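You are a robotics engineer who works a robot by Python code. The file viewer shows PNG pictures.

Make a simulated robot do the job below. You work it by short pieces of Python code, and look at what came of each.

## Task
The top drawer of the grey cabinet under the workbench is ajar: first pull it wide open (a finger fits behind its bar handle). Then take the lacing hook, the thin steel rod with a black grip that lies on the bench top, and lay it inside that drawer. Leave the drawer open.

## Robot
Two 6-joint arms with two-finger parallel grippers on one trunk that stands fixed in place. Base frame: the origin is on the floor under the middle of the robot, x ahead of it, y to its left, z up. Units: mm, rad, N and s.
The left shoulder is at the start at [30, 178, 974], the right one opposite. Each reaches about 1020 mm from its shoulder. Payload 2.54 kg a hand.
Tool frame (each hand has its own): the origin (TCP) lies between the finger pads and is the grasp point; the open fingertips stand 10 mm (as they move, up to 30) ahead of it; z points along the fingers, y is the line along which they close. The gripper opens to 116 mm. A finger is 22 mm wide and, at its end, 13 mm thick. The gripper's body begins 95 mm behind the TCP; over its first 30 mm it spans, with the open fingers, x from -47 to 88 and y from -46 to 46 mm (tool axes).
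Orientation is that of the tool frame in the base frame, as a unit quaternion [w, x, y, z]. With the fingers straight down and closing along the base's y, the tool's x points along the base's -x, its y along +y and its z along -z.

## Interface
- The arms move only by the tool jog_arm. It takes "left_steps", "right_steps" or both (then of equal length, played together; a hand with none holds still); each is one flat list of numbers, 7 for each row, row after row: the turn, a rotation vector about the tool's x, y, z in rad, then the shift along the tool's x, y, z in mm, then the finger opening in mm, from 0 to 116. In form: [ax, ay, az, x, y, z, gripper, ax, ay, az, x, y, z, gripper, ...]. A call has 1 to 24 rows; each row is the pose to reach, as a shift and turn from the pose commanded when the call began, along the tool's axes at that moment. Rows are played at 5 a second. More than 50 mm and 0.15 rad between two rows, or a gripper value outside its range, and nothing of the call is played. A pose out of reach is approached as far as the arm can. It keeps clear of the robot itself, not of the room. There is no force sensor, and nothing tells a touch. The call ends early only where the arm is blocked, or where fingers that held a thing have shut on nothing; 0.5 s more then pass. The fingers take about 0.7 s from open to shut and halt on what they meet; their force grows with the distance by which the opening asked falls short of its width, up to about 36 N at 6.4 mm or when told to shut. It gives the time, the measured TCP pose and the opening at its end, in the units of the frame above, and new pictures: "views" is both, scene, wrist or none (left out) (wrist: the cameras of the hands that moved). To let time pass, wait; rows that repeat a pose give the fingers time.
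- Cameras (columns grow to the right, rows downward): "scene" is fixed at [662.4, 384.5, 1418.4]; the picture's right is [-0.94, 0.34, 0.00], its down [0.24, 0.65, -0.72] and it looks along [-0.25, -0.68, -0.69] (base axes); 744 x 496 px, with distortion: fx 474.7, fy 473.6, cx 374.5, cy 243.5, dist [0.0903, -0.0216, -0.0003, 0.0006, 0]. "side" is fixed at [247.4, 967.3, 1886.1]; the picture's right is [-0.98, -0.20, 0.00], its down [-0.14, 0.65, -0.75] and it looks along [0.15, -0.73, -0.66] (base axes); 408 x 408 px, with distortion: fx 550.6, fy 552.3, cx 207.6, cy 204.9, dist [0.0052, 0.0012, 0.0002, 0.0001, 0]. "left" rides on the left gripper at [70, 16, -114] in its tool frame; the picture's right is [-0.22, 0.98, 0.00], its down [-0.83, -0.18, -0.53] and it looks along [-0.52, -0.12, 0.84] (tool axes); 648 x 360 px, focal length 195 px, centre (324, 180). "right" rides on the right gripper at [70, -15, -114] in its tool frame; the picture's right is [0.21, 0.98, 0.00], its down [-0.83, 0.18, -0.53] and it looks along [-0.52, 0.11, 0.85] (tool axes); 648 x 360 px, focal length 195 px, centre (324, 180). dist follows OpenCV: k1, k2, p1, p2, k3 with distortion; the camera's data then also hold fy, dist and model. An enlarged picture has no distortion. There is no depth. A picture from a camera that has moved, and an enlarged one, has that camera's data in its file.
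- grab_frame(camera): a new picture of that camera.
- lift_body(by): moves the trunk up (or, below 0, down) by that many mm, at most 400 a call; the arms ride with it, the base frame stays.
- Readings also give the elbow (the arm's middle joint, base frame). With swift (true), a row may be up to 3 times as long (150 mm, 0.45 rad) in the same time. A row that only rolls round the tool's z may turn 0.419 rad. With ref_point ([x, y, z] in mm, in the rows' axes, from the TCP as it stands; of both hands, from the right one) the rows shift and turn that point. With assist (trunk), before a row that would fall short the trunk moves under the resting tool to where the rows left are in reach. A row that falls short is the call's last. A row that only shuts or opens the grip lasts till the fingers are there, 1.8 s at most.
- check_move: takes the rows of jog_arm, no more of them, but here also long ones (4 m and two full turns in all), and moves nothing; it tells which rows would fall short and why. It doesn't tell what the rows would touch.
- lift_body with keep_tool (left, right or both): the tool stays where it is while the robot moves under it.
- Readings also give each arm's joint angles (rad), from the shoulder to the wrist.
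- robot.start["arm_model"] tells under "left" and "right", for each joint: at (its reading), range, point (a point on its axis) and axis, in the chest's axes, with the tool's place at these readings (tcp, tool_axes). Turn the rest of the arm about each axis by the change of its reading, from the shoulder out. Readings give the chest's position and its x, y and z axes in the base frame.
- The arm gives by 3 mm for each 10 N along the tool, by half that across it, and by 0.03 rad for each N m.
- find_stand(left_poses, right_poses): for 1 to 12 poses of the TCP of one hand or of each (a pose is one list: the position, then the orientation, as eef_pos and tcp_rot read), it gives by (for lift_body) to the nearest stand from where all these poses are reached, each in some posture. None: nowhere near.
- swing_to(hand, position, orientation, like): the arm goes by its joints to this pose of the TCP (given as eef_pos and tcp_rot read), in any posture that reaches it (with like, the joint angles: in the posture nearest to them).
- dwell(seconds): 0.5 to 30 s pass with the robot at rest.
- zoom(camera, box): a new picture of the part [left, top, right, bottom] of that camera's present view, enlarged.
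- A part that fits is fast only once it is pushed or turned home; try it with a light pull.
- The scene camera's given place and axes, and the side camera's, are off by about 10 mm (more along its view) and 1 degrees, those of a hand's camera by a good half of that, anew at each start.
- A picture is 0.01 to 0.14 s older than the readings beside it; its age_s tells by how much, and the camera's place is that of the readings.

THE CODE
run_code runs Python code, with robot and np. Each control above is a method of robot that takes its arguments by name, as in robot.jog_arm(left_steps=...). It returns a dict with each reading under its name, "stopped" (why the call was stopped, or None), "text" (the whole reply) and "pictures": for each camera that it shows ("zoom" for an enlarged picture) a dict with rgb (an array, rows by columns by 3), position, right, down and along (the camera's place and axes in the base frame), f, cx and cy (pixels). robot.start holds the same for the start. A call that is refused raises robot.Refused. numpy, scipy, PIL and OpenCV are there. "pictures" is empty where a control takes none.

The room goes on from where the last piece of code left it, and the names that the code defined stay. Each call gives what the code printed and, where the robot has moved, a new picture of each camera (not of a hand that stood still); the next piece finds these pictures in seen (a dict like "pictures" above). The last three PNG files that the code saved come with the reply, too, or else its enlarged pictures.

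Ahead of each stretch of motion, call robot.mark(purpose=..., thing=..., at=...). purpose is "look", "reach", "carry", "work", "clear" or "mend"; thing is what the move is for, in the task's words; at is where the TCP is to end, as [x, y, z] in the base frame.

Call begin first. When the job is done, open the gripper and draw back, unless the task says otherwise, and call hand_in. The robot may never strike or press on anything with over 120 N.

Request:
begin()

```text
The code runs in /workdir/runs/start0.
time: 0.0
left_eef_pos: [457.4, -8.9, 1023.5]
left_tcp_rot: [-0.002, 0.0, 1.0, 0.001]
left_width: 116.0
left_joint angles: [-0.414, 0.124, 0.0, 1.737, 0.0, 1.571, 0.414]
left_elbow: [71.0, 161.8, 1325.5]
right_eef_pos: [304.0, -424.2, 1012.1]
right_tcp_rot: [0.0, 0.0, 1.0, 0.0]
right_width: 115.9
right_joint angles: [0.73, -0.152, 0.0, 1.77, 0.0, 1.571, -0.73]
right_elbow: [-10.3, -141.9, 1324.2]
trunk travel left (down, up): [-22.0, 518.0]
chest position: [1.7, -1.3, 973.7]
chest axes: [[1.0, -0.0004, -0.0018], [0.0004, 1.0, 0.0009], [0.0018, -0.0009, 1.0]]
at 0 s; pictures: scene, right, left, side
```

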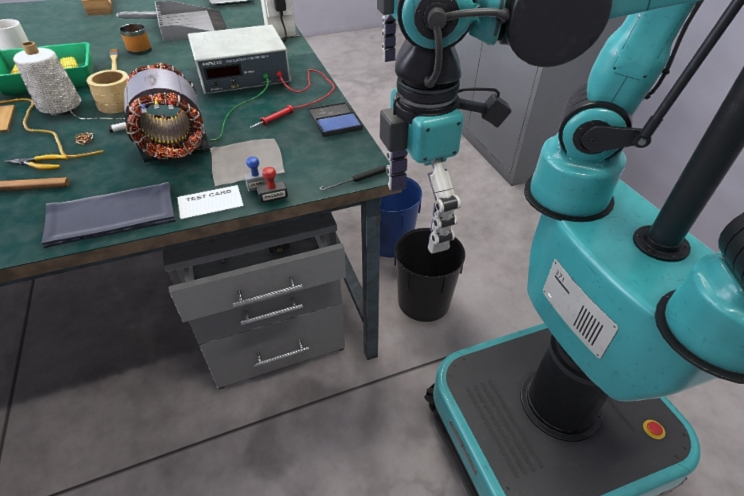

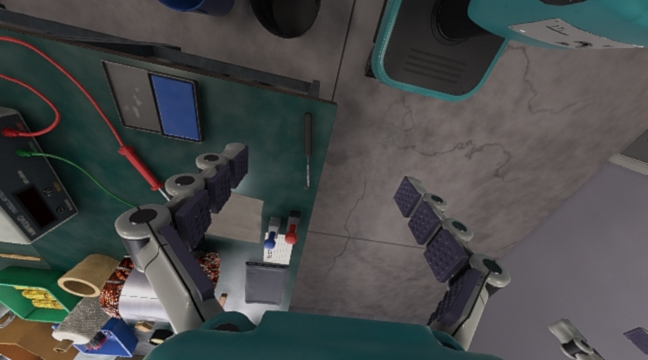

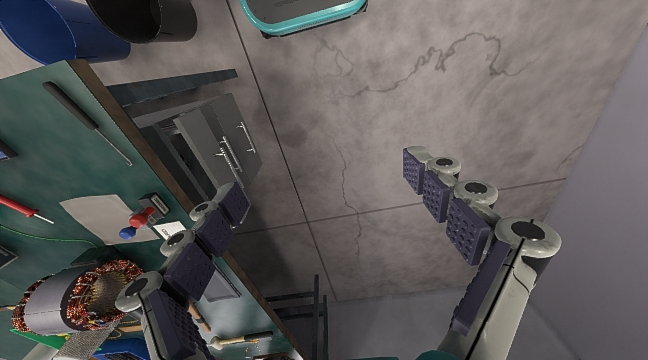

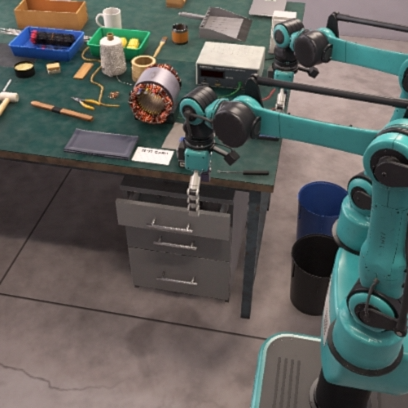

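```python
from PIL import Image
print(robot.start.keys())
print(robot.start['text'])
print(robot.start['arm_model'])
P=robot.start['pictures']
for k,v in P.items():
    print(k,{a:b for a,b in v.items() if a!='rgb'})
z1=robot.zoom(camera='scene',box=[150,190,390,400])
z2=robot.zoom(camera='side',box=[100,150,290,320])
z3=robot.zoom(camera='left',box=[130,70,290,220])
for i,z in enumerate([z1,z2,z3]):
    p=z['pictures']['zoom']; print({a:b for a,b in p.items() if a!='rgb'},p['rgb'].shape)
    Image.fromarray(p['rgb']).save(f'z{i}.png')
```

```text
dict_keys(['stopped', 'text', 'time', 'left_eef_pos', 'left_tcp_rot', 'left_width', 'left_joint angles', 'left_elbow', 'right_eef_pos', 'right_tcp_rot', 'right_width', 'right_joint angles', 'right_elbow', 'trunk travel left (down, up)', 'chest position', 'chest axes', 'pictures', 'arm_model'])
time: 0.0
left_eef_pos: [457.4, -8.9, 1023.5]
left_tcp_rot: [-0.002, 0.0, 1.0, 0.001]
left_width: 116.0
left_joint angles: [-0.414, 0.124, 0.0, 1.737, 0.0, 1.571, 0.414]
left_elbow: [71.0, 161.8, 1325.5]
right_eef_pos: [304.0, -424.2, 1012.1]
right_tcp_rot: [0.0, 0.0, 1.0, 0.0]
right_width: 115.9
right_joint angles: [0.73, -0.152, 0.0, 1.77, 0.0, 1.571, -0.73]
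right_elbow: [-10.3, -141.9, 1324.2]
trunk travel left (down, up): [-22.0, 518.0]
chest position: [1.7, -1.3, 973.7]
chest axes: [[1.0, -0.0004, -0.0018], [0.0004, 1.0, 0.0009], [0.0018, -0.0009, 1.0]]
{'left': {'at': [-0.41452, 0.12322, 0.0, 1.7366, -0.00035, 1.56992, 0.41399], 'range': [[-2.25147, 2.25147], [-0.90757, 1.46608], [0.0, 0.0], [0.48869, 2.9147], [-2.86234, 2.86234], [-2.00713, 2.00713], [-3.00197, 3.00197]], 'point': [[28.5, 178.9, -162.5], [28.2, 179.0, 1.2], [40.0, 173.9, 106.5], [67.4, 161.8, 352.2], [362.2, 32.1, 299.0], [453.7, -8.1, 299.2], [453.9, -8.2, 234.2]], 'axis': [[-0.0018, 0.0009, 1.0], [0.0, 0.0, 0.0], [0.0, 0.0, 0.0], [0.0, 0.0, 0.0], [-0.9153, 0.4027, -0.002], [0.4027, 0.9153, 0.0003], [-0.0027, 0.0008, 1.0]], 'slides': [False, False, False, False, False, False, False], 'tcp': [454.4, -8.3, 54.2], 'tool_axes': [[-1.0, 0.0004, -0.0027], [0.0004, 1.0, -0.0008], [0.0027, -0.0008, -1.0]]}, 'right': {'at': [0.73007, -0.15237, 0.0, 1.76924, 0.00052, 1.5701, -0.72972], 'range': [[-2.25147, 2.25147], [-0.90757, 1.46608], [0.0, 0.0], [0.48869, 2.9147], [-2.86234, 2.86234], [-2.00713, 2.00713], [-3.00197, 3.00197]], 'point': [[28.5, -177.4, -162.2], [28.2, -177.3, 1.5], [16.1, -166.4, 106.3], [-12.4, -141.1, 350.9], [226.2, -354.6, 287.2], [300.7, -421.3, 287.4], [300.8, -421.3, 222.4]], 'axis': [[0.0018, -0.0009, -1.0], [0.0, 0.0, 0.0], [0.0, 0.0, 0.0], [0.0, 0.0, 0.0], [0.7451, -0.6669, 0.0019], [0.6669, 0.7451, 0.001], [0.0026, -0.001, -1.0]], 'slides': [False, False, False, False, False, False, False], 'tcp': [301.3, -421.5, 42.4], 'tool_axes': [[-1.0, 0.0004, -0.0026], [0.0003, 1.0, -0.001], [0.0026, -0.001, -1.0]]}}
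scene {'position': array([ 662.4,  384.5, 1418.4]), 'right': array([-0.9386,  0.3449,  0.    ]), 'down': array([ 0.2389,  0.6501, -0.7213]), 'along': array([-0.2488, -0.677 , -0.6926]), 'f': 474.7, 'cx': 374.5, 'cy': 243.5, 'fy': 473.6, 'dist': array([ 0.0903, -0.0216, -0.0003,  0.0006,  0.    ]), 'model': 'radial', 'age_s': 0.025}
right {'position': array([ 233.6, -438.2, 1127.3]), 'right': array([-2.128e-01,  9.771e-01, -2.000e-04]), 'down': array([0.826 , 0.18  , 0.5341]), 'along': array([ 0.5219,  0.1135, -0.8455]), 'f': 195.1, 'cx': 324.0, 'cy': 180.0, 'age_s': 0.029}
left {'position': array([ 388.4,    4.1, 1138.6]), 'right': array([2.152e-01, 9.766e-01, 9.000e-04]), 'down': array([ 0.826 , -0.1824,  0.5334]), 'along': array([ 0.521 , -0.1141, -0.8458]), 'f': 195.1, 'cx': 324.0, 'cy': 180.0, 'age_s': 0.045}
side {'position': array([ 247.4,  967.3, 1886.1]), 'right': array([-0.9788, -0.2048,  0.    ]), 'down': array([-0.1361,  0.6506, -0.7471]), 'along': array([ 0.153 , -0.7312, -0.6647]), 'f': 550.6, 'cx': 207.6, 'cy': 204.9, 'fy': 552.3, 'dist': array([0.0052, 0.0012, 0.0002, 0.0001, 0.    ]), 'model': 'radial', 'age_s': 0.042}
{'position': array([ 662.4,  384.5, 1418.4]), 'right': array([-0.9386,  0.3449,  0.    ]), 'down': array([ 0.2389,  0.6501, -0.7213]), 'along': array([-0.2488, -0.677 , -0.6926]), 'f': 1136.3, 'cx': 617.1, 'cy': 128.2, 'age_s': 0.025} (500, 744, 3)
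{'position': array([ 247.4,  967.3, 1886.1]), 'right': array([-0.9788, -0.2048,  0.    ]), 'down': array([-0.1361,  0.6506, -0.7471]), 'along': array([ 0.153 , -0.7312, -0.6647]), 'f': 1182.7, 'cx': 230.9, 'cy': 139.4, 'age_s': 0.042} (408, 408, 3)
{'position': array([ 388.4,    4.1, 1138.6]), 'right': array([2.152e-01, 9.766e-01, 9.000e-04]), 'down': array([ 0.826 , -0.1824,  0.5334]), 'along': array([ 0.521 , -0.1141, -0.8458]), 'f': 468.3, 'cx': 597.6, 'cy': 264.0, 'age_s': 0.045} (360, 648, 3)
at 0 s; pictures: z0.png, z1.png, z2.png
```

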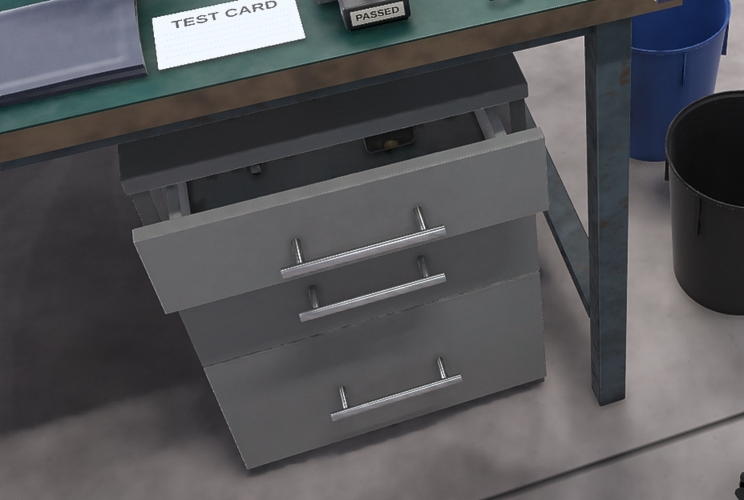

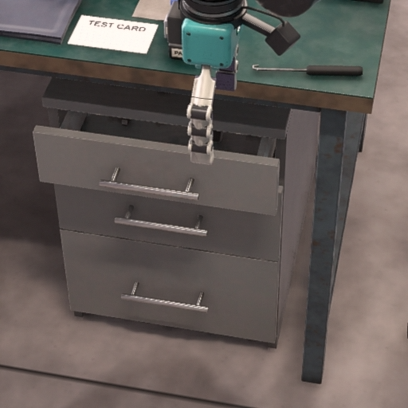

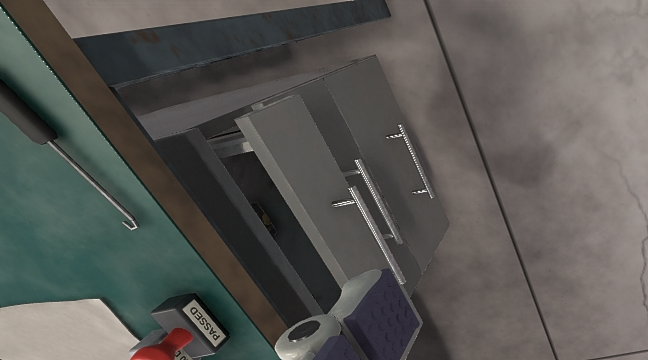

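```python
import cv2
from scipy.spatial.transform import Rotation as Rot
np.set_printoptions(precision=1,suppress=True)
def ray(c,u,v):
    if 'dist' in c and c['dist'] is not None:
        K=np.array([[c['f'],0,c['cx']],[0,c.get('fy',c['f']),c['cy']],[0,0,1]])
        x,y=cv2.undistortPoints(np.array([[[u,v]]],float),K,np.array(c['dist']))[0,0]
    else:
        x,y=(u-c['cx'])/c['f'],(v-c['cy'])/c['f']
    d=np.array(c['right'])*x+np.array(c['down'])*y+np.array(c['along'])
    return np.array(c['position'],float),d/np.linalg.norm(d)
def tri(*obs):
    A=np.zeros((3,3));b=np.zeros(3);R=[ray(*o) for o in obs]
    for o,d in R:
        M=np.eye(3)-np.outer(d,d);A+=M;b+=M@o
    p=np.linalg.solve(A,b)
    return p,np.array([np.linalg.norm(np.cross(p-o,d)) for o,d in R])
def onz(c,u,v,z):
    o,d=ray(c,u,v);return o+d*(z-o[2])/d[2]
def proj(c,p):
    q=np.array(p)-c['position'];x,y,z=q@c['right'],q@c['down'],q@c['along']
    x/=z;y/=z
    if 'dist' in c:
        k=c['dist'];r=x*x+y*y;s=1+k[0]*r+k[1]*r*r;x*=s;y*=s
    return np.array([c['f']*x+c['cx'],c.get('fy',c['f'])*y+c['cy']])
def zm(cam,box,name=None,scale=1):
    p=robot.zoom(camera=cam,box=box)['pictures']['zoom']
    if name:
        im=Image.fromarray(p['rgb'])
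        if scale!=1: im=im.resize((im.width*scale,im.height*scale),Image.LANCZOS)
        im.save(name+'.png')
    return p
S,D,L=[z['pictures']['zoom'] for z in (z1,z2,z3)]
print('h1 right end',tri((S,445,230),(D,198,196),(L,352,187)))
print('h1 left end',tri((S,281,274),(D,99,183),(L,402,283)))
print('h1 right post base',tri((S,418,208),(D,192,179),(L,333,204)))
print('h1 left post base',tri((S,295,240),(D,116,170)))
print('h2 right end',tri((S,445,277),(D,207,233),(L,358,160)))
print('h2 left end',tri((S,300,318),(D,115,220),(L,400,242)))
print('h3 right end',tri((S,461,379),(D,208,309),(L,400,125)))
print('h3 left end',tri((S,331,417),(D,122,296),(L,433,198)))
print('front top right',tri((S,544,137),(D,279,166),(L,247,117)))
print('front top left',tri((S,133,242),(D,33,133)))
print('front bot right',tri((S,548,209),(D,277,214),(L,300,95)))
print('front bot left',tri((S,165,314),(D,40,182)))
print('cab top right',tri((S,527,84),(D,288,116),(L,197,128)))
print('cab top left',tri((S,121,181),(D,42,96)))
print('cab bot right',tri((S,545,375),(D,276,343),(L,376,55)))
H1=zm('scene',[305,150,405,210],'h1')
H2=zm('right',[255,95,365,200],'h2')
H3=zm('left',[20,55,170,180],'h3')
```

```text
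h1 right end (array([ 569.1, -373.7,  547.1]), array([11.1, 15.4,  8. ]))
h1 left end (array([ 737.4, -385.4,  532.4]), array([14. , 18.2,  6.7]))
h1 right post base (array([ 587.8, -413.5,  545. ]), array([11.7, 16.1,  8.5]))
h1 left post base (array([ 708.6, -360.5,  597.8]), array([14.2, 14.2]))
h2 right end (array([ 569.9, -434.3,  400.4]), array([11.8, 15.9,  7.3]))
h2 left end (array([ 737. , -446.6,  383. ]), array([14. , 18.4,  8.3]))
h3 right end (array([ 571.2, -442.3,  187.1]), array([11.9, 16.9,  7.5]))
h3 left end (array([ 737.8, -446.3,  180. ]), array([14.9, 18.1,  6.7]))
front top right (array([ 447.9, -408.8,  606.5]), array([ 9.9, 12.7,  6.8]))
front top left (array([ 834.8, -343.1,  667.3]), array([12.7, 12.7]))
front bot right (array([ 448.3, -410. ,  496. ]), array([10.3, 12.5,  6.6]))
front bot left (array([ 842.9, -365.8,  538.8]), array([14.2, 14.2]))
cab top right (array([ 446.6, -442.3,  659.5]), array([ 8.1,  9.7, 17. ]))
cab top left (array([ 829.2, -378.1,  711.4]), array([9.3, 9.3]))
cab bot right (array([ 447.7, -484.9,   69.3]), array([14. , 17.4,  9.5]))
at 0 s; pictures: h1.png, h2.png, h3.png
```

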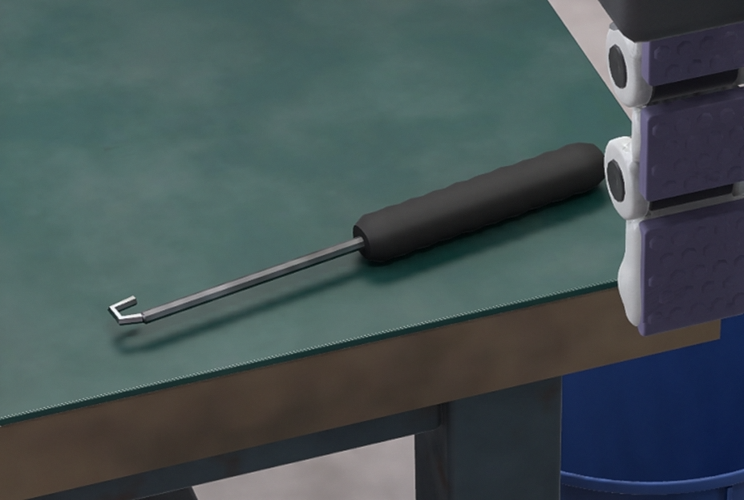

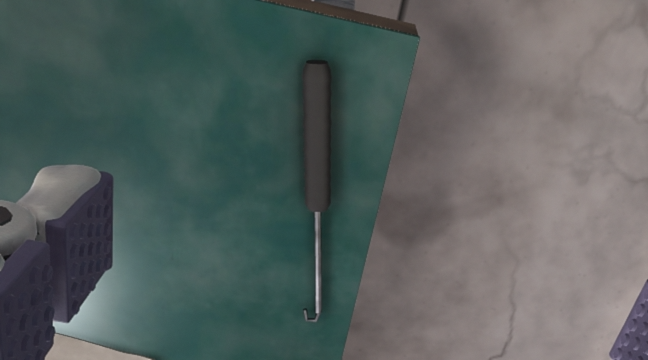

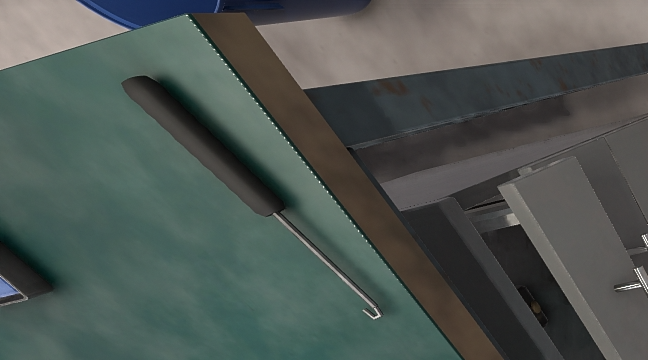

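```python
A1=zm('scene',[160,80,400,240],'a1',2)
A2=zm('side',[120,60,300,240],'a2',3)
A3=zm('right',[90,40,350,290],'a3',2)
```

```text
at 0 s; pictures: a1.png, a2.png, a3.png
```

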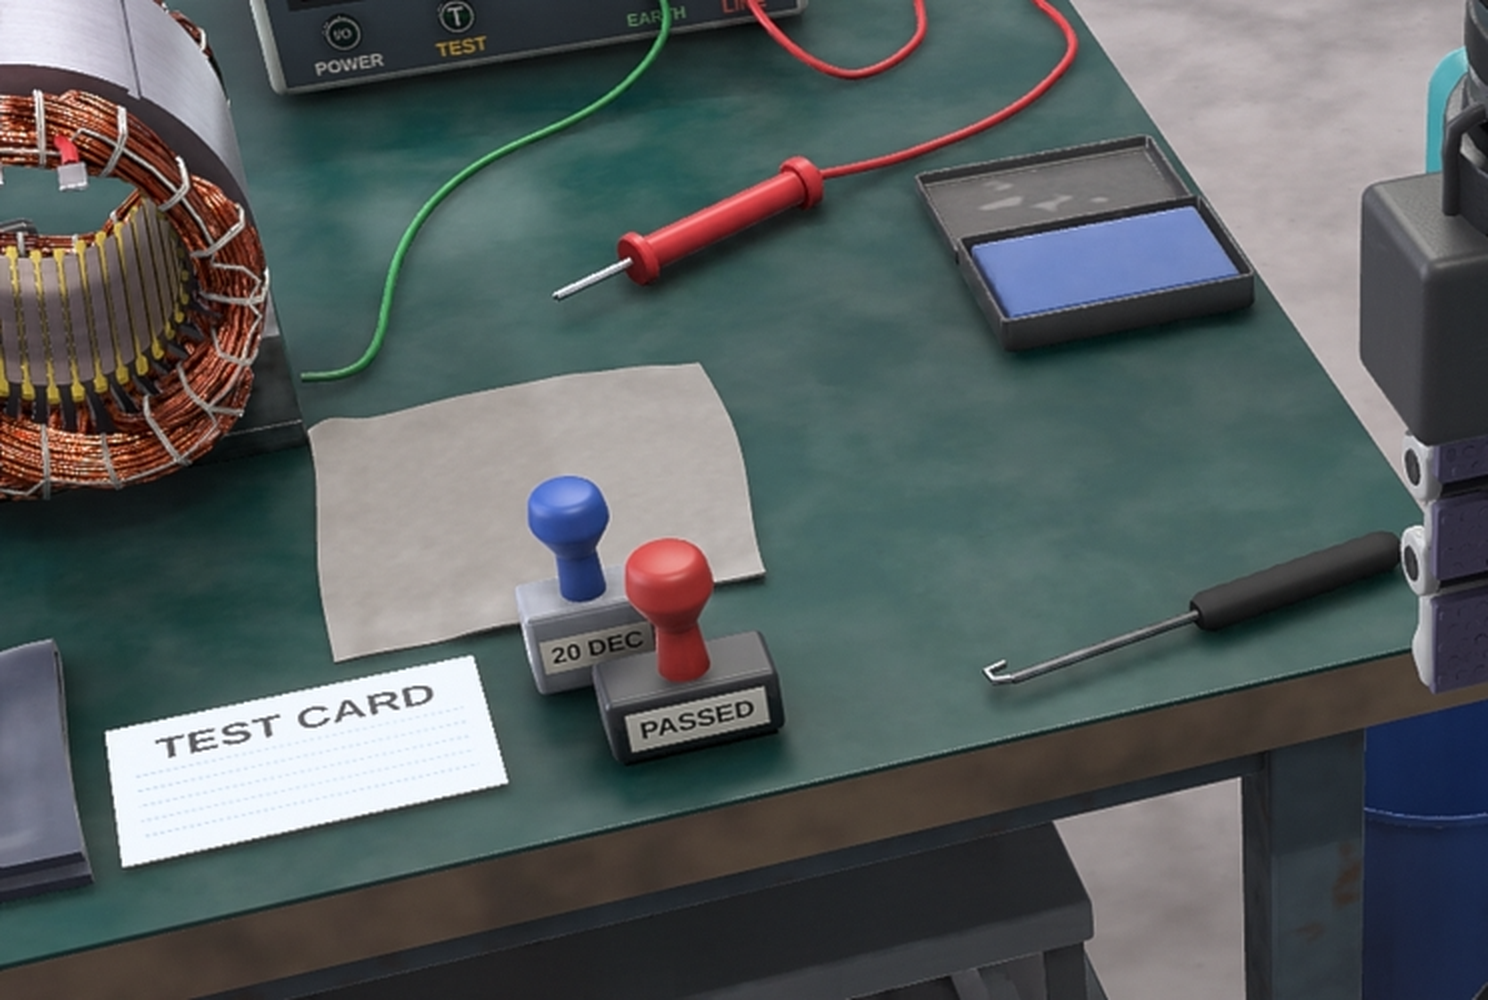

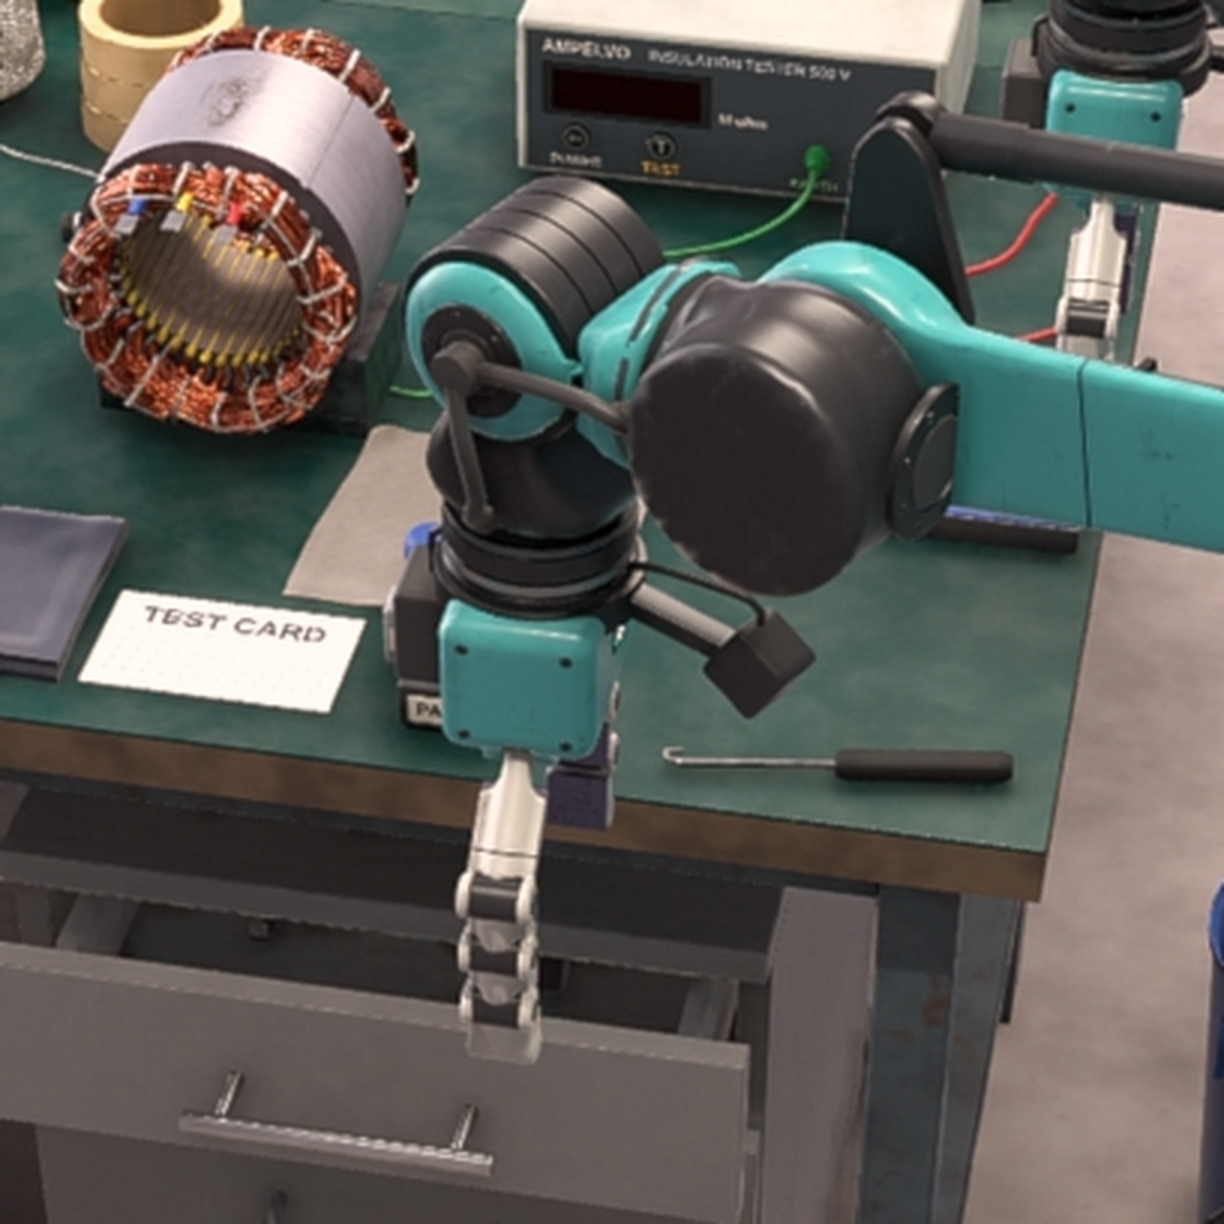

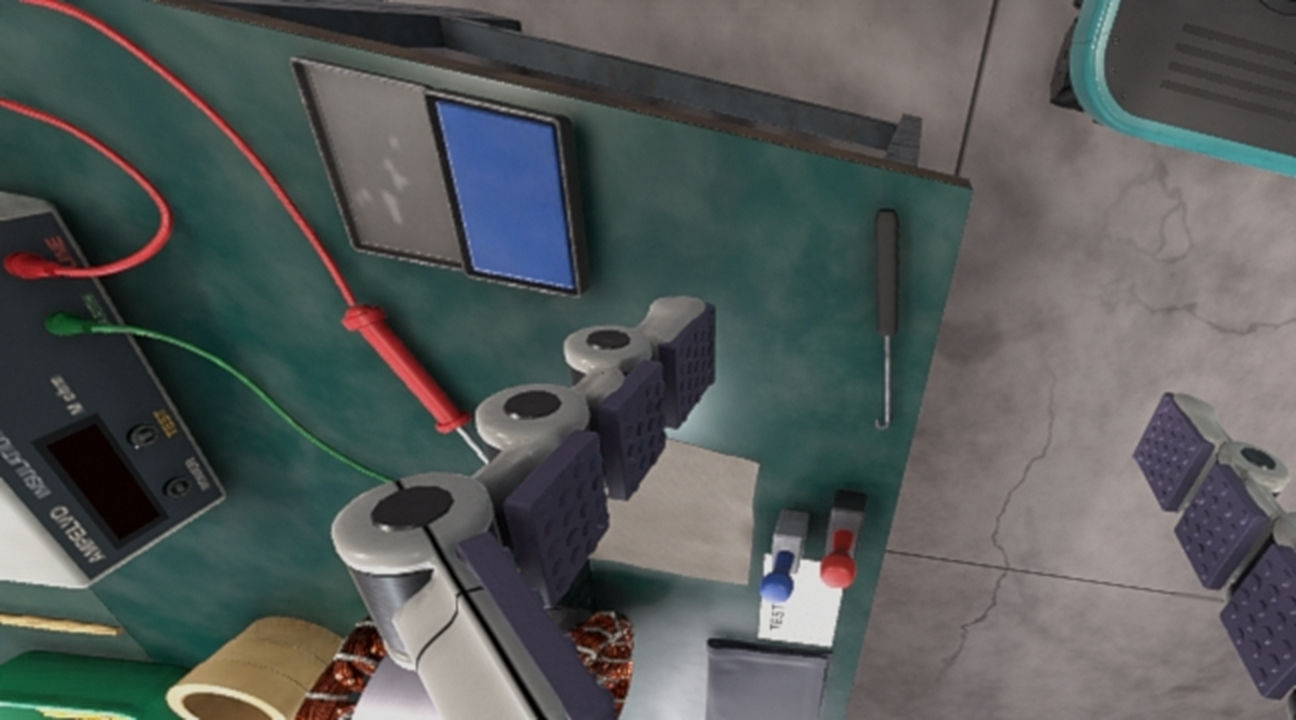

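```python
A4=zm('left',[0,50,288,260],'a4',2)
A5=zm('scene',[330,90,510,270],'a5',2)
A6=zm('side',[150,130,240,220],'a6',3)
```

```text
at 0 s; pictures: a4.png, a5.png, a6.png
```

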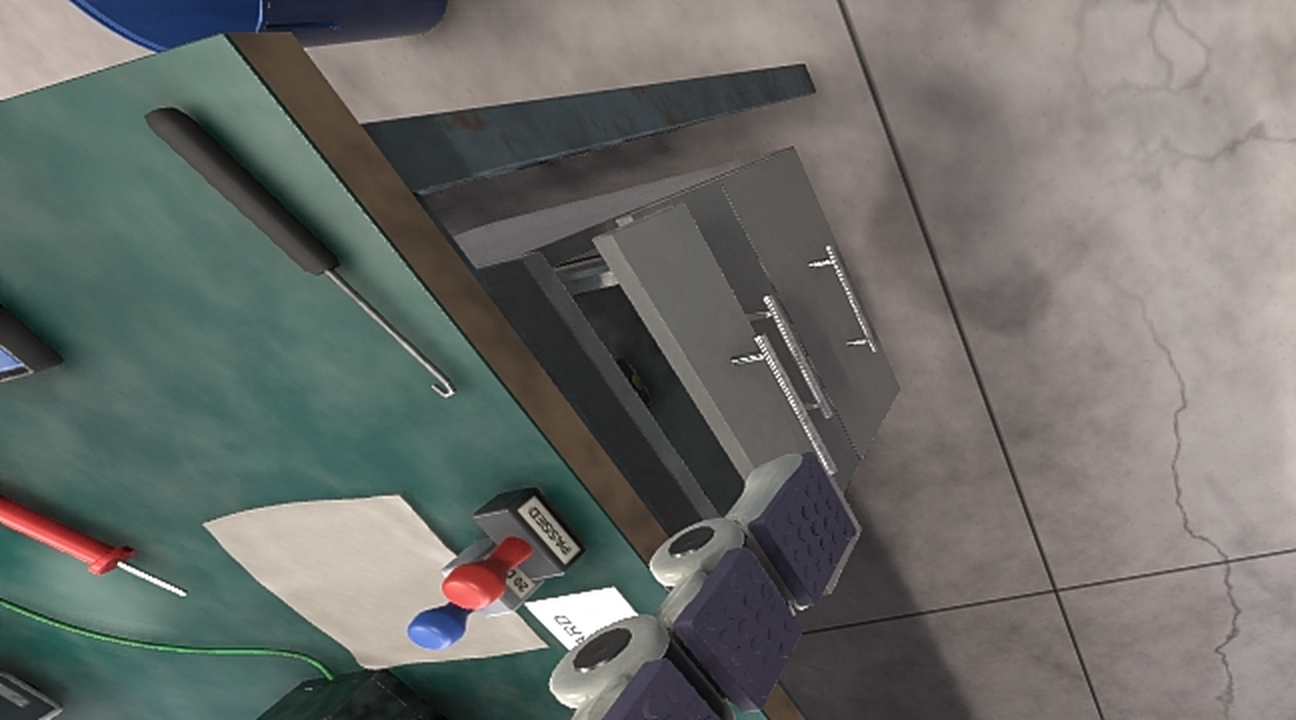

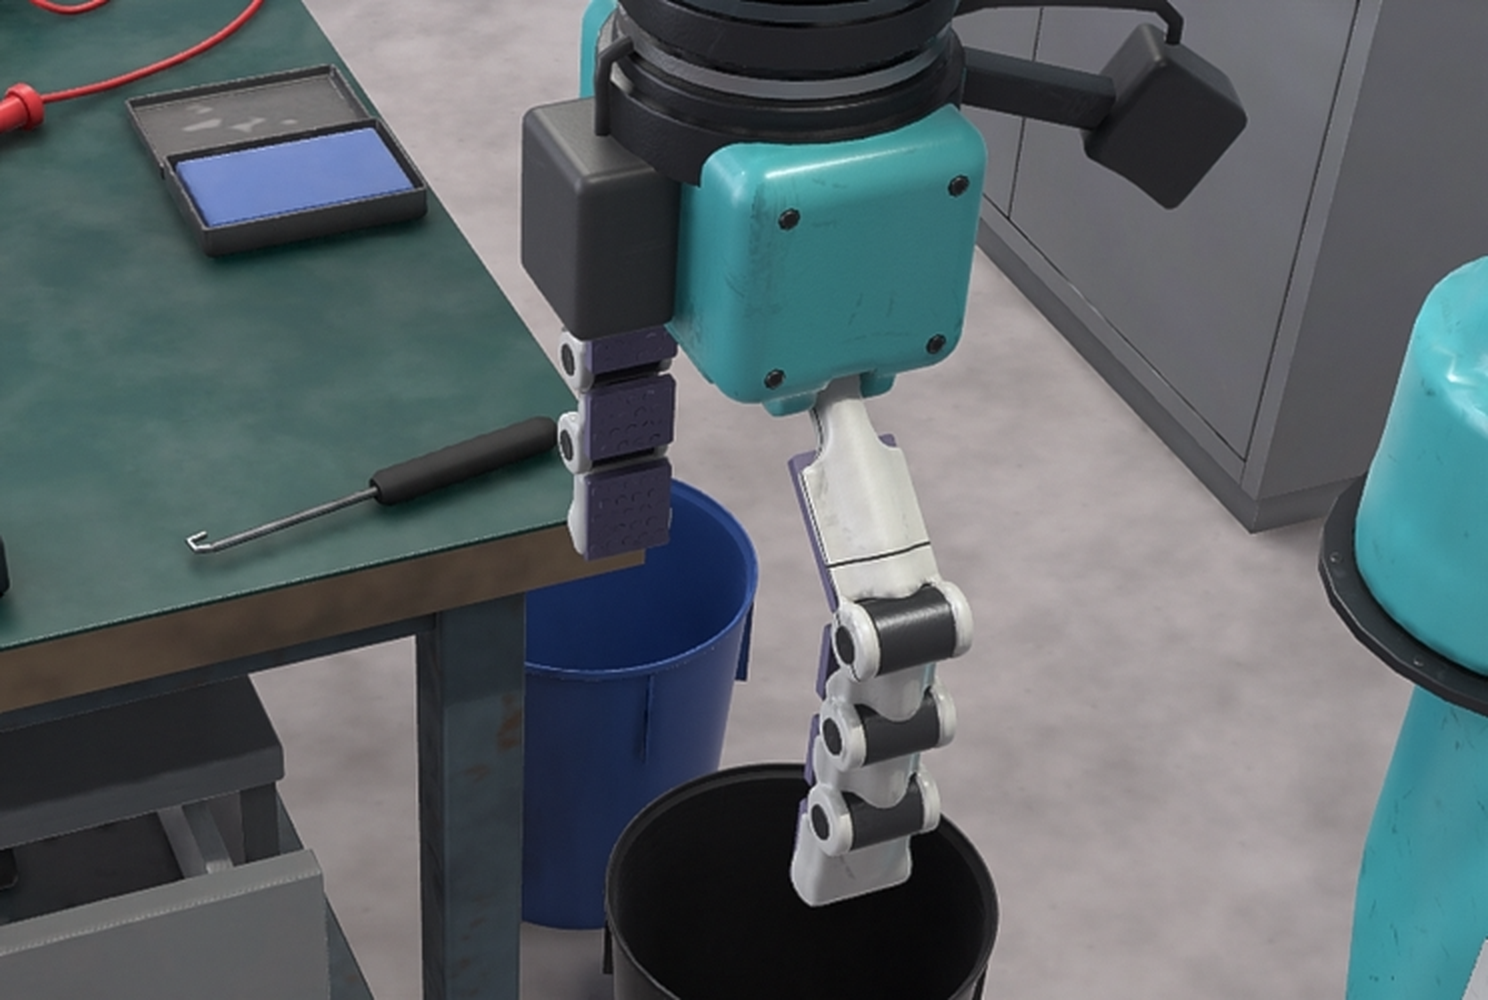

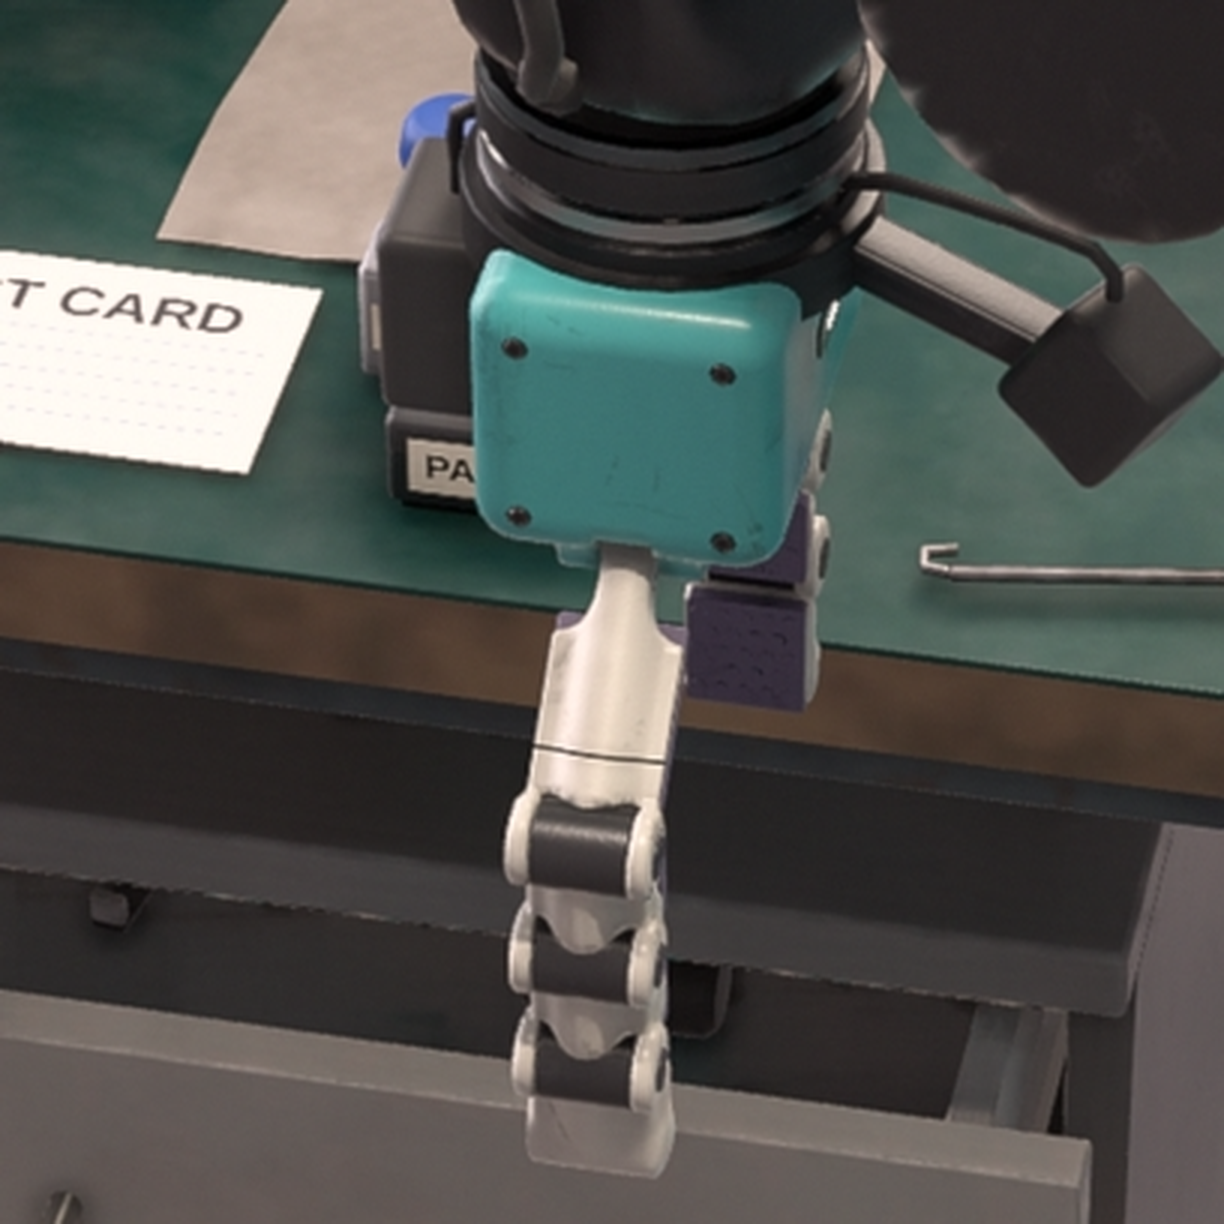

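```python
from scipy.optimize import least_squares
for p,n in [(S,'scene'),(D,'side'),(L,'left'),(H1,'scene'),(H2,'right'),(H3,'left'),(A1,'scene'),(A2,'side'),(A3,'right'),(A4,'left'),(A5,'scene'),(A6,'side')]: p['cam']=n
for n in P: P[n]['cam']=n
def o(p,u,v,s=1): return (p,u/s,v/s)
OBS={
'hj':[o(H1,360,242),o(H2,317.5,211),o(H3,275,212),o(A2,835,764,3)],
'hr':[o(H1,144,318),o(H2,318,315),o(H3,378,307),o(A2,680,761,3)],
'he':[o(H2,316,61),o(H3,134,83),o(A2,1013,768,3)],
'bc':[o(H2,418,38),o(H3,188,14),o(A2,1047,852,3)],
'bcb':[o(H3,247,13),o(A2,1041,900,3),o(A5,645,565,2)],
'cl1':[o(A1,765,573,2),o(A3,759,463,2),o(A4,400,495,2)],
'cl2':[o(A1,334,660,2),o(A3,748,584,2),o(A4,548,647,2),o(A2,284,594,3)],
'cl3':[o(A1,698,363,2),o(A4,203,524,2)],
'cd1':[o(A1,472,656,2),o(A4,525,603,2),o(A2,366,619,3),o(A3,764,554,2)],
'cd2':[o(A1,508,783,2),o(A4,614,587,2),o(A2,329,711,3)],
'cd3':[o(A1,105,731,2),o(A2,122,590,3),o(A3,758,637,2)],
'cd4':[o(A1,122,867,2),o(A2,79,680,3),o(A3,832,646,2)],
'pt':[o(A1,555,297,2),o(A4,186,594,2)],
'pw':[o(A1,342,33,2),o(A2,576,137,3),o(A3,179,487,2)],
'ts':[o(A1,457,16,2),o(A2,661,146,3),o(A3,142,436,2)],
'i1':[o(A1,972,246,2),o(A3,473,272,2)],'i2':[o(A1,1194,207,2),o(A3,437,100,2)],
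'i3':[o(A1,1239,272,2),o(A3,553,126,2)],'i4':[o(A1,1006,316,2),o(A3,574,289,2)],
'f1':[o(A5,588,560,2),o(A6,688,702,3),o(A4,858,527,2)],'f2':[o(A5,668,543,2),o(A6,803,710,3),o(A4,810,453,2)],
's1':[o(A5,788,218,2),o(A6,514,347,3)],'s2':[o(A5,958,185,2),o(A6,722,373,3)],
's3':[o(A5,773,379,2),o(A6,517,515,3)],'s4':[o(A5,935,344,2),o(A6,722,541,3)],
'lg1':[o(S,599,406),o(D,302,381),o(A4,816,92,2)],'lg2':[o(S,625,400),o(D,321,383),o(A4,805,64,2)],
'h1r':[o(S,445,230),o(D,198,196),o(L,352,187)],'h1l':[o(S,281,274),o(D,99,183),o(L,402,283)],
'p1r':[o(S,418,208),o(D,192,179),o(L,333,204)],'p1l':[o(S,295,240),o(D,116,170)],
'h2r':[o(S,445,277),o(D,207,233),o(L,358,160)],'h2l':[o(S,300,318),o(D,115,220),o(L,400,242)],
'h3r':[o(S,461,379),o(D,208,309),o(L,400,125)],'h3l':[o(S,331,417),o(D,122,296),o(L,433,198)],
'ftr':[o(S,544,137),o(D,279,166),o(L,247,117)],'ftl':[o(S,133,242),o(D,33,133)],
'fbr':[o(S,548,209),o(D,277,214),o(L,300,95)],'fbl':[o(S,165,314),o(D,40,182)],
'ctr':[o(S,527,84),o(A6,1130,980,3),o(L,197,128)],'ctl':[o(S,121,181),o(D,42,96)],
'cbr':[o(S,545,375),o(D,276,343),o(L,376,55)],
}
CAMS=['scene','side','left','right']
CORR={n:np.zeros(6) for n in CAMS}
def corr(c,x=None):
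    x=CORR[c['cam']] if x is None else x
    R=np.array([c['right'],c['down'],c['along']]).T
    R2=R@Rot.from_rotvec(x[:3]).as_matrix()
    d=dict(c);d['position']=np.array(c['position'])+R@x[3:];d['right'],d['down'],d['along']=R2.T
    return d
def extra(X):
    r=[X['lg1'][2]/2,X['lg2'][2]/2]
    zs=np.array([X[k][2] for k in ['bc','cd1','cd2','cd3','cd4']]);r+=list((zs-zs.mean())/1.)
    for a,b in [('h1r','h1l'),('h2r','h2l'),('h3r','h3l'),('ftr','ftl'),('fbr','fbl'),('pw','ts'),('p1r','h1r'),('p1l','h1l')]: r.append((X[a][2]-X[b][2])/1.)
    for a,b in [('h2r','h3r'),('h2l','h3l'),('ftr','fbr'),('ftl','fbl'),('bc','bcb')]: r+=list((X[a][:2]-X[b][:2])/1.)
    m=(X['f1']+X['f2'])/2; r+=list((m-[457.4,-66.9,1013.5])/np.array([1,2,2.5]))
    r.append(((X['s1'][0]+X['s2'][0]+X['s3'][0]+X['s4'][0])/4-457.9)/1.5)
    return r
def ba():
    keys=list(OBS)
    x0=np.concatenate([CORR[n] for n in CAMS]+[tri(*[(corr(p),u,v) for p,u,v in OBS[k]])[0] for k in keys])
    def res(x,show=False):
        C={n:x[6*i:6*i+6] for i,n in enumerate(CAMS)}
        X={k:x[24+3*i:27+3*i] for i,k in enumerate(keys)}
        cache={};r=[]
        for k in keys:
            e=[]
            for p,u,v in OBS[k]:
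                if id(p) not in cache: cache[id(p)]=corr(p,C[p['cam']])
                s=p['f']/P[p['cam']]['f']
                e+=list((proj(cache[id(p)],X[k])-[u,v])/max(0.7,0.4*s))
            r+=e
            if show: print(k,X[k],np.round(np.abs(e).max(),1))
        for n in CAMS:
            f=1 if n in('scene','side') else 0.55
            r+=list(C[n][:3]/(0.0125*f))+list(C[n][3:]/(np.array([7,7,12])*f))
        r+=extra(X)
        if show: return C,X
        return np.array(r)
    s=least_squares(res,x0,loss='soft_l1',f_scale=2,x_scale=np.array(([.01]*3+[10]*3)*4+[10]*(3*len(keys))),max_nfev=30)
    C,X=res(s.x,True);CORR.update(C)
    for n in CAMS: print(n,np.degrees(C[n][:3]).round(2).tolist(),C[n][3:])
    return X
X=ba()
```

```text
hj [ 406.4 -431.3  771.8] 1.1
hr [ 479.8 -417.4  771. ] 1.0
he [ 323.7 -447.4  771.6] 2.1
bc [ 301.4 -396.7  763.9] 0.9
bcb [ 301.  -396.6  731.5] 1.0
cl1 [ 546.  -514.1  767.6] 0.5
cl2 [ 701.1 -517.2  765.3] 0.6
cl3 [ 538.9 -667.8  766.4] 0.5
cd1 [ 655.  -503.9  764.9] 0.5
cd2 [ 654.6 -427.8  765. ] 0.2
cd3 [ 781.  -503.   765.2] 0.6
cd4 [ 780.6 -426.4  765.3] 0.6
pt [ 585.5 -720.7  776.3] 0.3
pw [ 638.4 -941.4  798.4] 0.3
ts [ 588.  -942.7  798.6] 0.7
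i1 [ 415.9 -698.4  779.4] 0.8
i2 [ 317.  -698.9  777.8] 0.1
i3 [ 316.9 -637.9  779.2] 0.9
i4 [ 416.5 -638.8  777.9] 1.0
f1 [ 467.9  -67.2 1015.5] 1.4
f2 [ 446.8  -68.5 1015.7] 0.7
s1 [ 475.1   32.7 1167.4] 0.1
s2 [ 441.3   32.8 1167.5] 0.2
s3 [ 475.1   32.9 1133.7] 0.2
s4 [ 441.3   32.7 1133.7] 0.2
lg1 [ 376.7 -436.5    0.4] 0.6
lg2 [ 339.  -434.8    0.9] 2.1
h1r [ 564.4 -377.2  522.8] 0.7
h1l [ 731.3 -377.   522.7] 1.5
p1r [ 583.2 -416.2  522.8] 0.6
p1l [ 711.8 -414.6  522.8] 1.7
h2r [ 564.3 -438.   373.5] 0.8
h2l [ 730.4 -437.5  373.2] 1.2
h3r [ 564.2 -437.9  167.5] 1.1
h3l [ 730.4 -437.6  167.5] 0.4
ftr [ 441.2 -419.1  577.4] 1.0
ftl [ 854.2 -415.8  577.4] 1.2
fbr [ 441.3 -419.   464.4] 1.3
fbl [ 854.2 -415.7  464.3] 1.1
ctr [ 440.1 -473.1  599.2] 5.1
ctl [ 855.8 -484.2  597.2] 2.1
cbr [ 439.1 -486.1   40.7] 0.9
scene [-0.16, 0.41, -0.09] [ -1.3  19.  -13.1]
side [-0.23, 0.52, -0.06] [ 0.7 -0.5  5.2]
left [0.08, 0.3, -0.01] [ 3.9 -5.3  1.9]
right [-0.19, 0.27, -0.1] [ 0.2  0.9 -2.4]
at 0 s; pictures: none, as the robot has not moved
```

```python
def onplane(c,u,v,ax,val):
    o_,d=ray(c,u,v);return o_+d*(val-o_[ax])/d[ax]
print('cab side visible to',onplane(corr(A4),457/2,235/2,0,440))
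def q2R(q): return Rot.from_quat([q[1],q[2],q[3],q[0]])
def R2q(R): q=R.as_quat();return [q[3],q[0],q[1],q[2]]
def handleR(th,ph):
    th,ph=np.radians([th,ph])
    z=np.array([np.sin(ph),-np.cos(ph)*np.sin(th),-np.cos(ph)*np.cos(th)]);y=np.array([0,np.cos(th),-np.sin(th)])
    return Rot.from_matrix(np.array([np.cross(y,z),y,z]).T)
for th,ph,x in [(35,0,640),(35,15,640),(35,22,640),(30,20,640),(40,25,640)]:
    R=handleR(th,ph);z=R.as_matrix()[:,2];g=np.array([x,-377,523])-15*z
    for hand in['left','right']:
        out=[]
        for d in [0,250,300,350,400]:
            try:
                r=robot.find_stand(**{hand+'_poses':[list(map(float,list(g+[0,d,0])+R2q(R)))]});out.append(r.get('by',r['text']))
            except robot.Refused as e: out.append(str(e))
        print(th,ph,x,hand,out)
print(r)
```

```text
cab side visible to [  440.  -1021.8    90.5]
35 0 640 left [None, None, 0.0, 0.0, 0.0]
35 0 640 right [0.0, None, None, None, None]
35 15 640 left [None, 0.0, 0.0, 0.0, 0.0]
35 15 640 right [0.0, 0.0, 0.0, None, None]
35 22 640 left [None, 0.0, 0.0, None, None]
35 22 640 right [None, 0.0, 0.0, 0.0, None]
30 20 640 left [None, 0.0, 0.0, 0.0, 0.0]
30 20 640 right [0.0, 0.0, 0.0, 0.0, 0.0]
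40 25 640 left [None, 0.0, None, None, None]
40 25 640 right [None, 0.0, None, None, None]
{'stopped': None, 'text': 'by: None', 'by': None, 'pictures': {}}
at 0 s; pictures: scene, side
```

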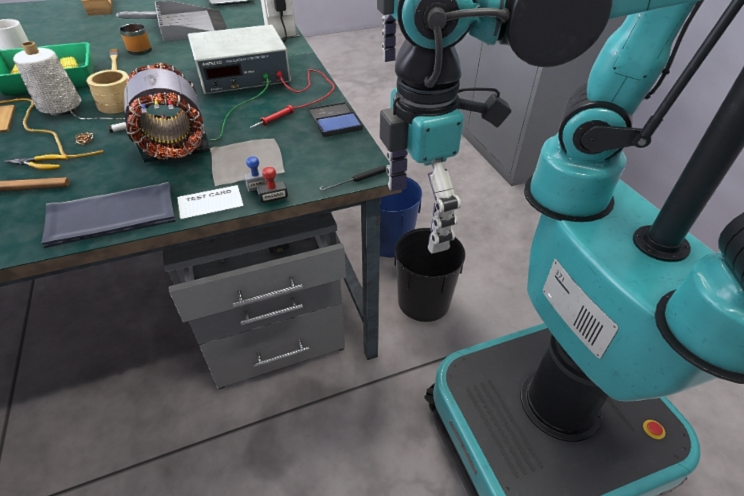

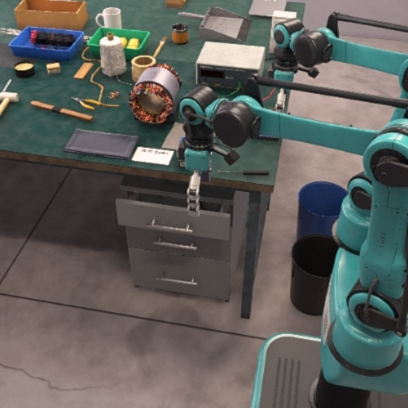

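```python
from scipy.spatial.transform import Slerp
def ik(p,R,hand='right',zs=975.):
    sh=np.array([30,-178.6 if hand=='right' else 177.7,zs]);w=p-245*R.as_matrix()[:,2];d=w-sh
    az=np.arctan2(d[1],d[0]);h=np.hypot(d[0],d[1])-100;v=d[2];Ld=np.hypot(h,v)
    a=np.arccos(np.clip((353.6**2+Ld**2-326.4**2)/(2*353.6*Ld),-1,1));q2=np.pi/2-(np.arctan2(v,h)+a)
    e=np.array([353.6*np.sin(q2),353.6*np.cos(q2)]);q4=np.arctan2(h-e[0],v-e[1])
    return np.array([az,q2,q4]),w
np.set_printoptions(precision=2,suppress=True)
print(ik(np.array([304,-424.2,1012.1]),q2R([0,0,1,0])))
for th,ph,x in [(30,12,645),(30,15,645),(32,14,640),(30,15,635)]:
    R=handleR(th,ph);z=R.as_matrix()[:,2];g=np.array([x,-377,523])-15*z
    print(th,ph,x,[ik(g+[0,d,0],R)[0][1:] for d in [0,100,300,350,400]])
CMD={h:(np.array(robot.start[h+'_eef_pos'],float),q2R(robot.start[h+'_tcp_rot'])) for h in['left','right']}
def rows(hand,path):
    p0,R0=CMD[hand];out=[]
    for p,R,w in path: out+=list((R0.inv()*R).as_rotvec())+list(R0.inv().apply(p-p0))+[w]
    return [float(v) for v in out]
def bez(pts,t):
    pts=[np.array(p,float) for p in pts]
    while len(pts)>1: pts=[a*(1-t)+b*t for a,b in zip(pts[:-1],pts[1:])]
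    return pts[0]
def ease(n,k=3):
    v=np.array([min(1,(i+0.6)/k,(n-i-0.4)/k) for i in range(n)]);return np.cumsum(v)/v.sum()
def curve(pts,R0,R1,w0,w1,n,rspan=(0,1),wspan=(0,1),k=3):
    ts=np.linspace(0,1,400);C=np.array([bez(pts,t) for t in ts]);s=np.r_[0,np.cumsum(np.linalg.norm(np.diff(C,axis=0),axis=1))];s/=s[-1]
    sl=Slerp([0,1],Rot.concatenate([R0,R1]));f=lambda u,sp:float(np.clip((u-sp[0])/(sp[1]-sp[0]),0,1))
    return [(bez(pts,np.interp(u,s,ts)),sl(f(u,rspan)),w0+(w1-w0)*f(u,wspan)) for u in ease(n,k)]
def hull(w):
    pts=[[x,s*(w/2+t),z] for x in(-13,13) for s in(-1,1) for t,z in((13,30),(25,0),(30,-40),(25,-70))]
    pts+=[[x,y,z] for x in(-50,0,50,100) for y in(-50,0,50) for z in(-90,-130,-170)]
    pts+=[[x,y,z] for x in(-65,0,65) for y in(-75,0,75) for z in(-200,-245,-290)]
    return np.array(pts,float)
def boxd(Q,lo,hi): return np.linalg.norm(np.maximum(np.maximum(np.array(lo)-Q,Q-np.array(hi)),0),axis=1).min()
BOX={'bench':([301,-1200,730],[2000,-397,780]),'stamps':([560,-510,765],[650,-420,850]),'leg':([335,-480,0],[380,-434,731]),'drawer':([440,-900,40],[855,-417,580])}
def clear(path):
    return {k:round(min(boxd(R.apply(hull(w))+p,*b) for p,R,w in path)) for k,b in BOX.items()}
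Rh=handleR(30,14);zh=Rh.as_matrix()[:,2];bar=np.array([645,-377,523.])
pre=bar-90*zh
pr=curve([CMD['right'][0],[430,-250,960],pre-200*zh,pre],CMD['right'][1],Rh,116,36,18,rspan=(0,.8),wspan=(0,.7))
pl=curve([CMD['left'][0],[450,220,1023.5],[320,370,1023.5]],CMD['left'][1],CMD['left'][1],116,116,13);pl+=[pl[-1]]*5
print(pre,clear(pr),clear([(bar-15*zh,Rh,36)]))
for (p,R,w),(q,_,_) in zip(pr,pl): print(p,round(w),ik(p,R)[0],q)
print(robot.check_move(right_steps=rows('right',pr),left_steps=rows('left',pl))['text'])
```

```text
(array([-0.73, -0.15,  1.78]), array([ 304. , -424.2, 1257.1]))
30 12 645 [array([1.37, 2.77]), array([1.36, 2.78]), array([1.42, 2.64]), array([1.45, 2.57]), array([1.49, 2.49])]
30 15 645 [array([1.36, 2.81]), array([1.36, 2.82]), array([1.41, 2.68]), array([1.43, 2.62]), array([1.48, 2.54])]
32 14 640 [array([1.37, 2.82]), array([1.37, 2.82]), array([1.42, 2.68]), array([1.45, 2.61]), array([1.49, 2.52])]
30 15 635 [array([1.35, 2.84]), array([1.35, 2.85]), array([1.39, 2.71]), array([1.42, 2.65]), array([1.46, 2.56])]
[ 623.23 -333.34  598.63] {'bench': 69, 'stamps': 101, 'leg': 153, 'drawer': 41} {'bench': 52, 'stamps': 86, 'leg': 151, 'drawer': 4}
[ 308.48 -418.09 1010.19] 114 [-0.71 -0.15  1.78] [ 457.1    -0.84 1023.5 ]
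[ 320.68 -402.2  1004.44] 110 [-0.64 -0.17  1.8 ] [ 455.91   20.63 1023.5 ]
[ 341.22 -377.85  993.03] 104 [-0.54 -0.17  1.84] [ 452.72   55.43 1023.5 ]
[ 365.84 -352.34  976.65] 96 [-0.43 -0.15  1.9 ] [ 446.98   95.33 1023.5 ]
[ 391.11 -330.01  956.96] 89 [-0.32 -0.11  1.97] [ 438.87  134.82 1023.5 ]
[ 416.65 -311.2   934.18] 81 [-0.23 -0.04  2.07] [ 428.26  173.71 1023.5 ]
[ 442.07 -296.13  908.65] 74 [-0.15  0.05  2.17] [ 415.03  211.8  1023.5 ]
[ 466.99 -284.87  880.78] 66 [-0.1   0.16  2.27] [ 399.12  248.83 1023.5 ]
[ 491.09 -277.43  850.97] 59 [-0.05  0.28  2.37] [ 380.5   284.59 1023.5 ]
[ 514.09 -273.72  819.62] 51 [-0.02  0.4   2.47] [ 359.24  318.84 1023.5 ]
[ 535.74 -273.63  787.11] 44 [0.   0.53 2.56] [ 338.75  347.14 1023.5 ]
[ 555.84 -277.01  753.8 ] 36 [0.01 0.66 2.64] [ 325.24  363.87 1023.5 ]
[ 574.2  -283.71  719.98] 36 [0.02 0.78 2.71] [ 320.   370.  1023.5]
[ 590.64 -293.61  685.96] 36 [0.01 0.9  2.75] [ 320.   370.  1023.5]
[ 605.   -306.57  652.03] 36 [-0.02  1.01  2.78] [ 320.   370.  1023.5]
[ 615.63 -320.17  622.91] 36 [-0.04  1.1   2.79] [ 320.   370.  1023.5]
[ 621.29 -329.6   605.21] 36 [-0.06  1.15  2.8 ] [ 320.   370.  1023.5]
[ 623.23 -333.34  598.63] 36 [-0.07  1.17  2.8 ] [ 320.   370.  1023.5]
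every row is in reach
at 0 s; pictures: scene, side
```

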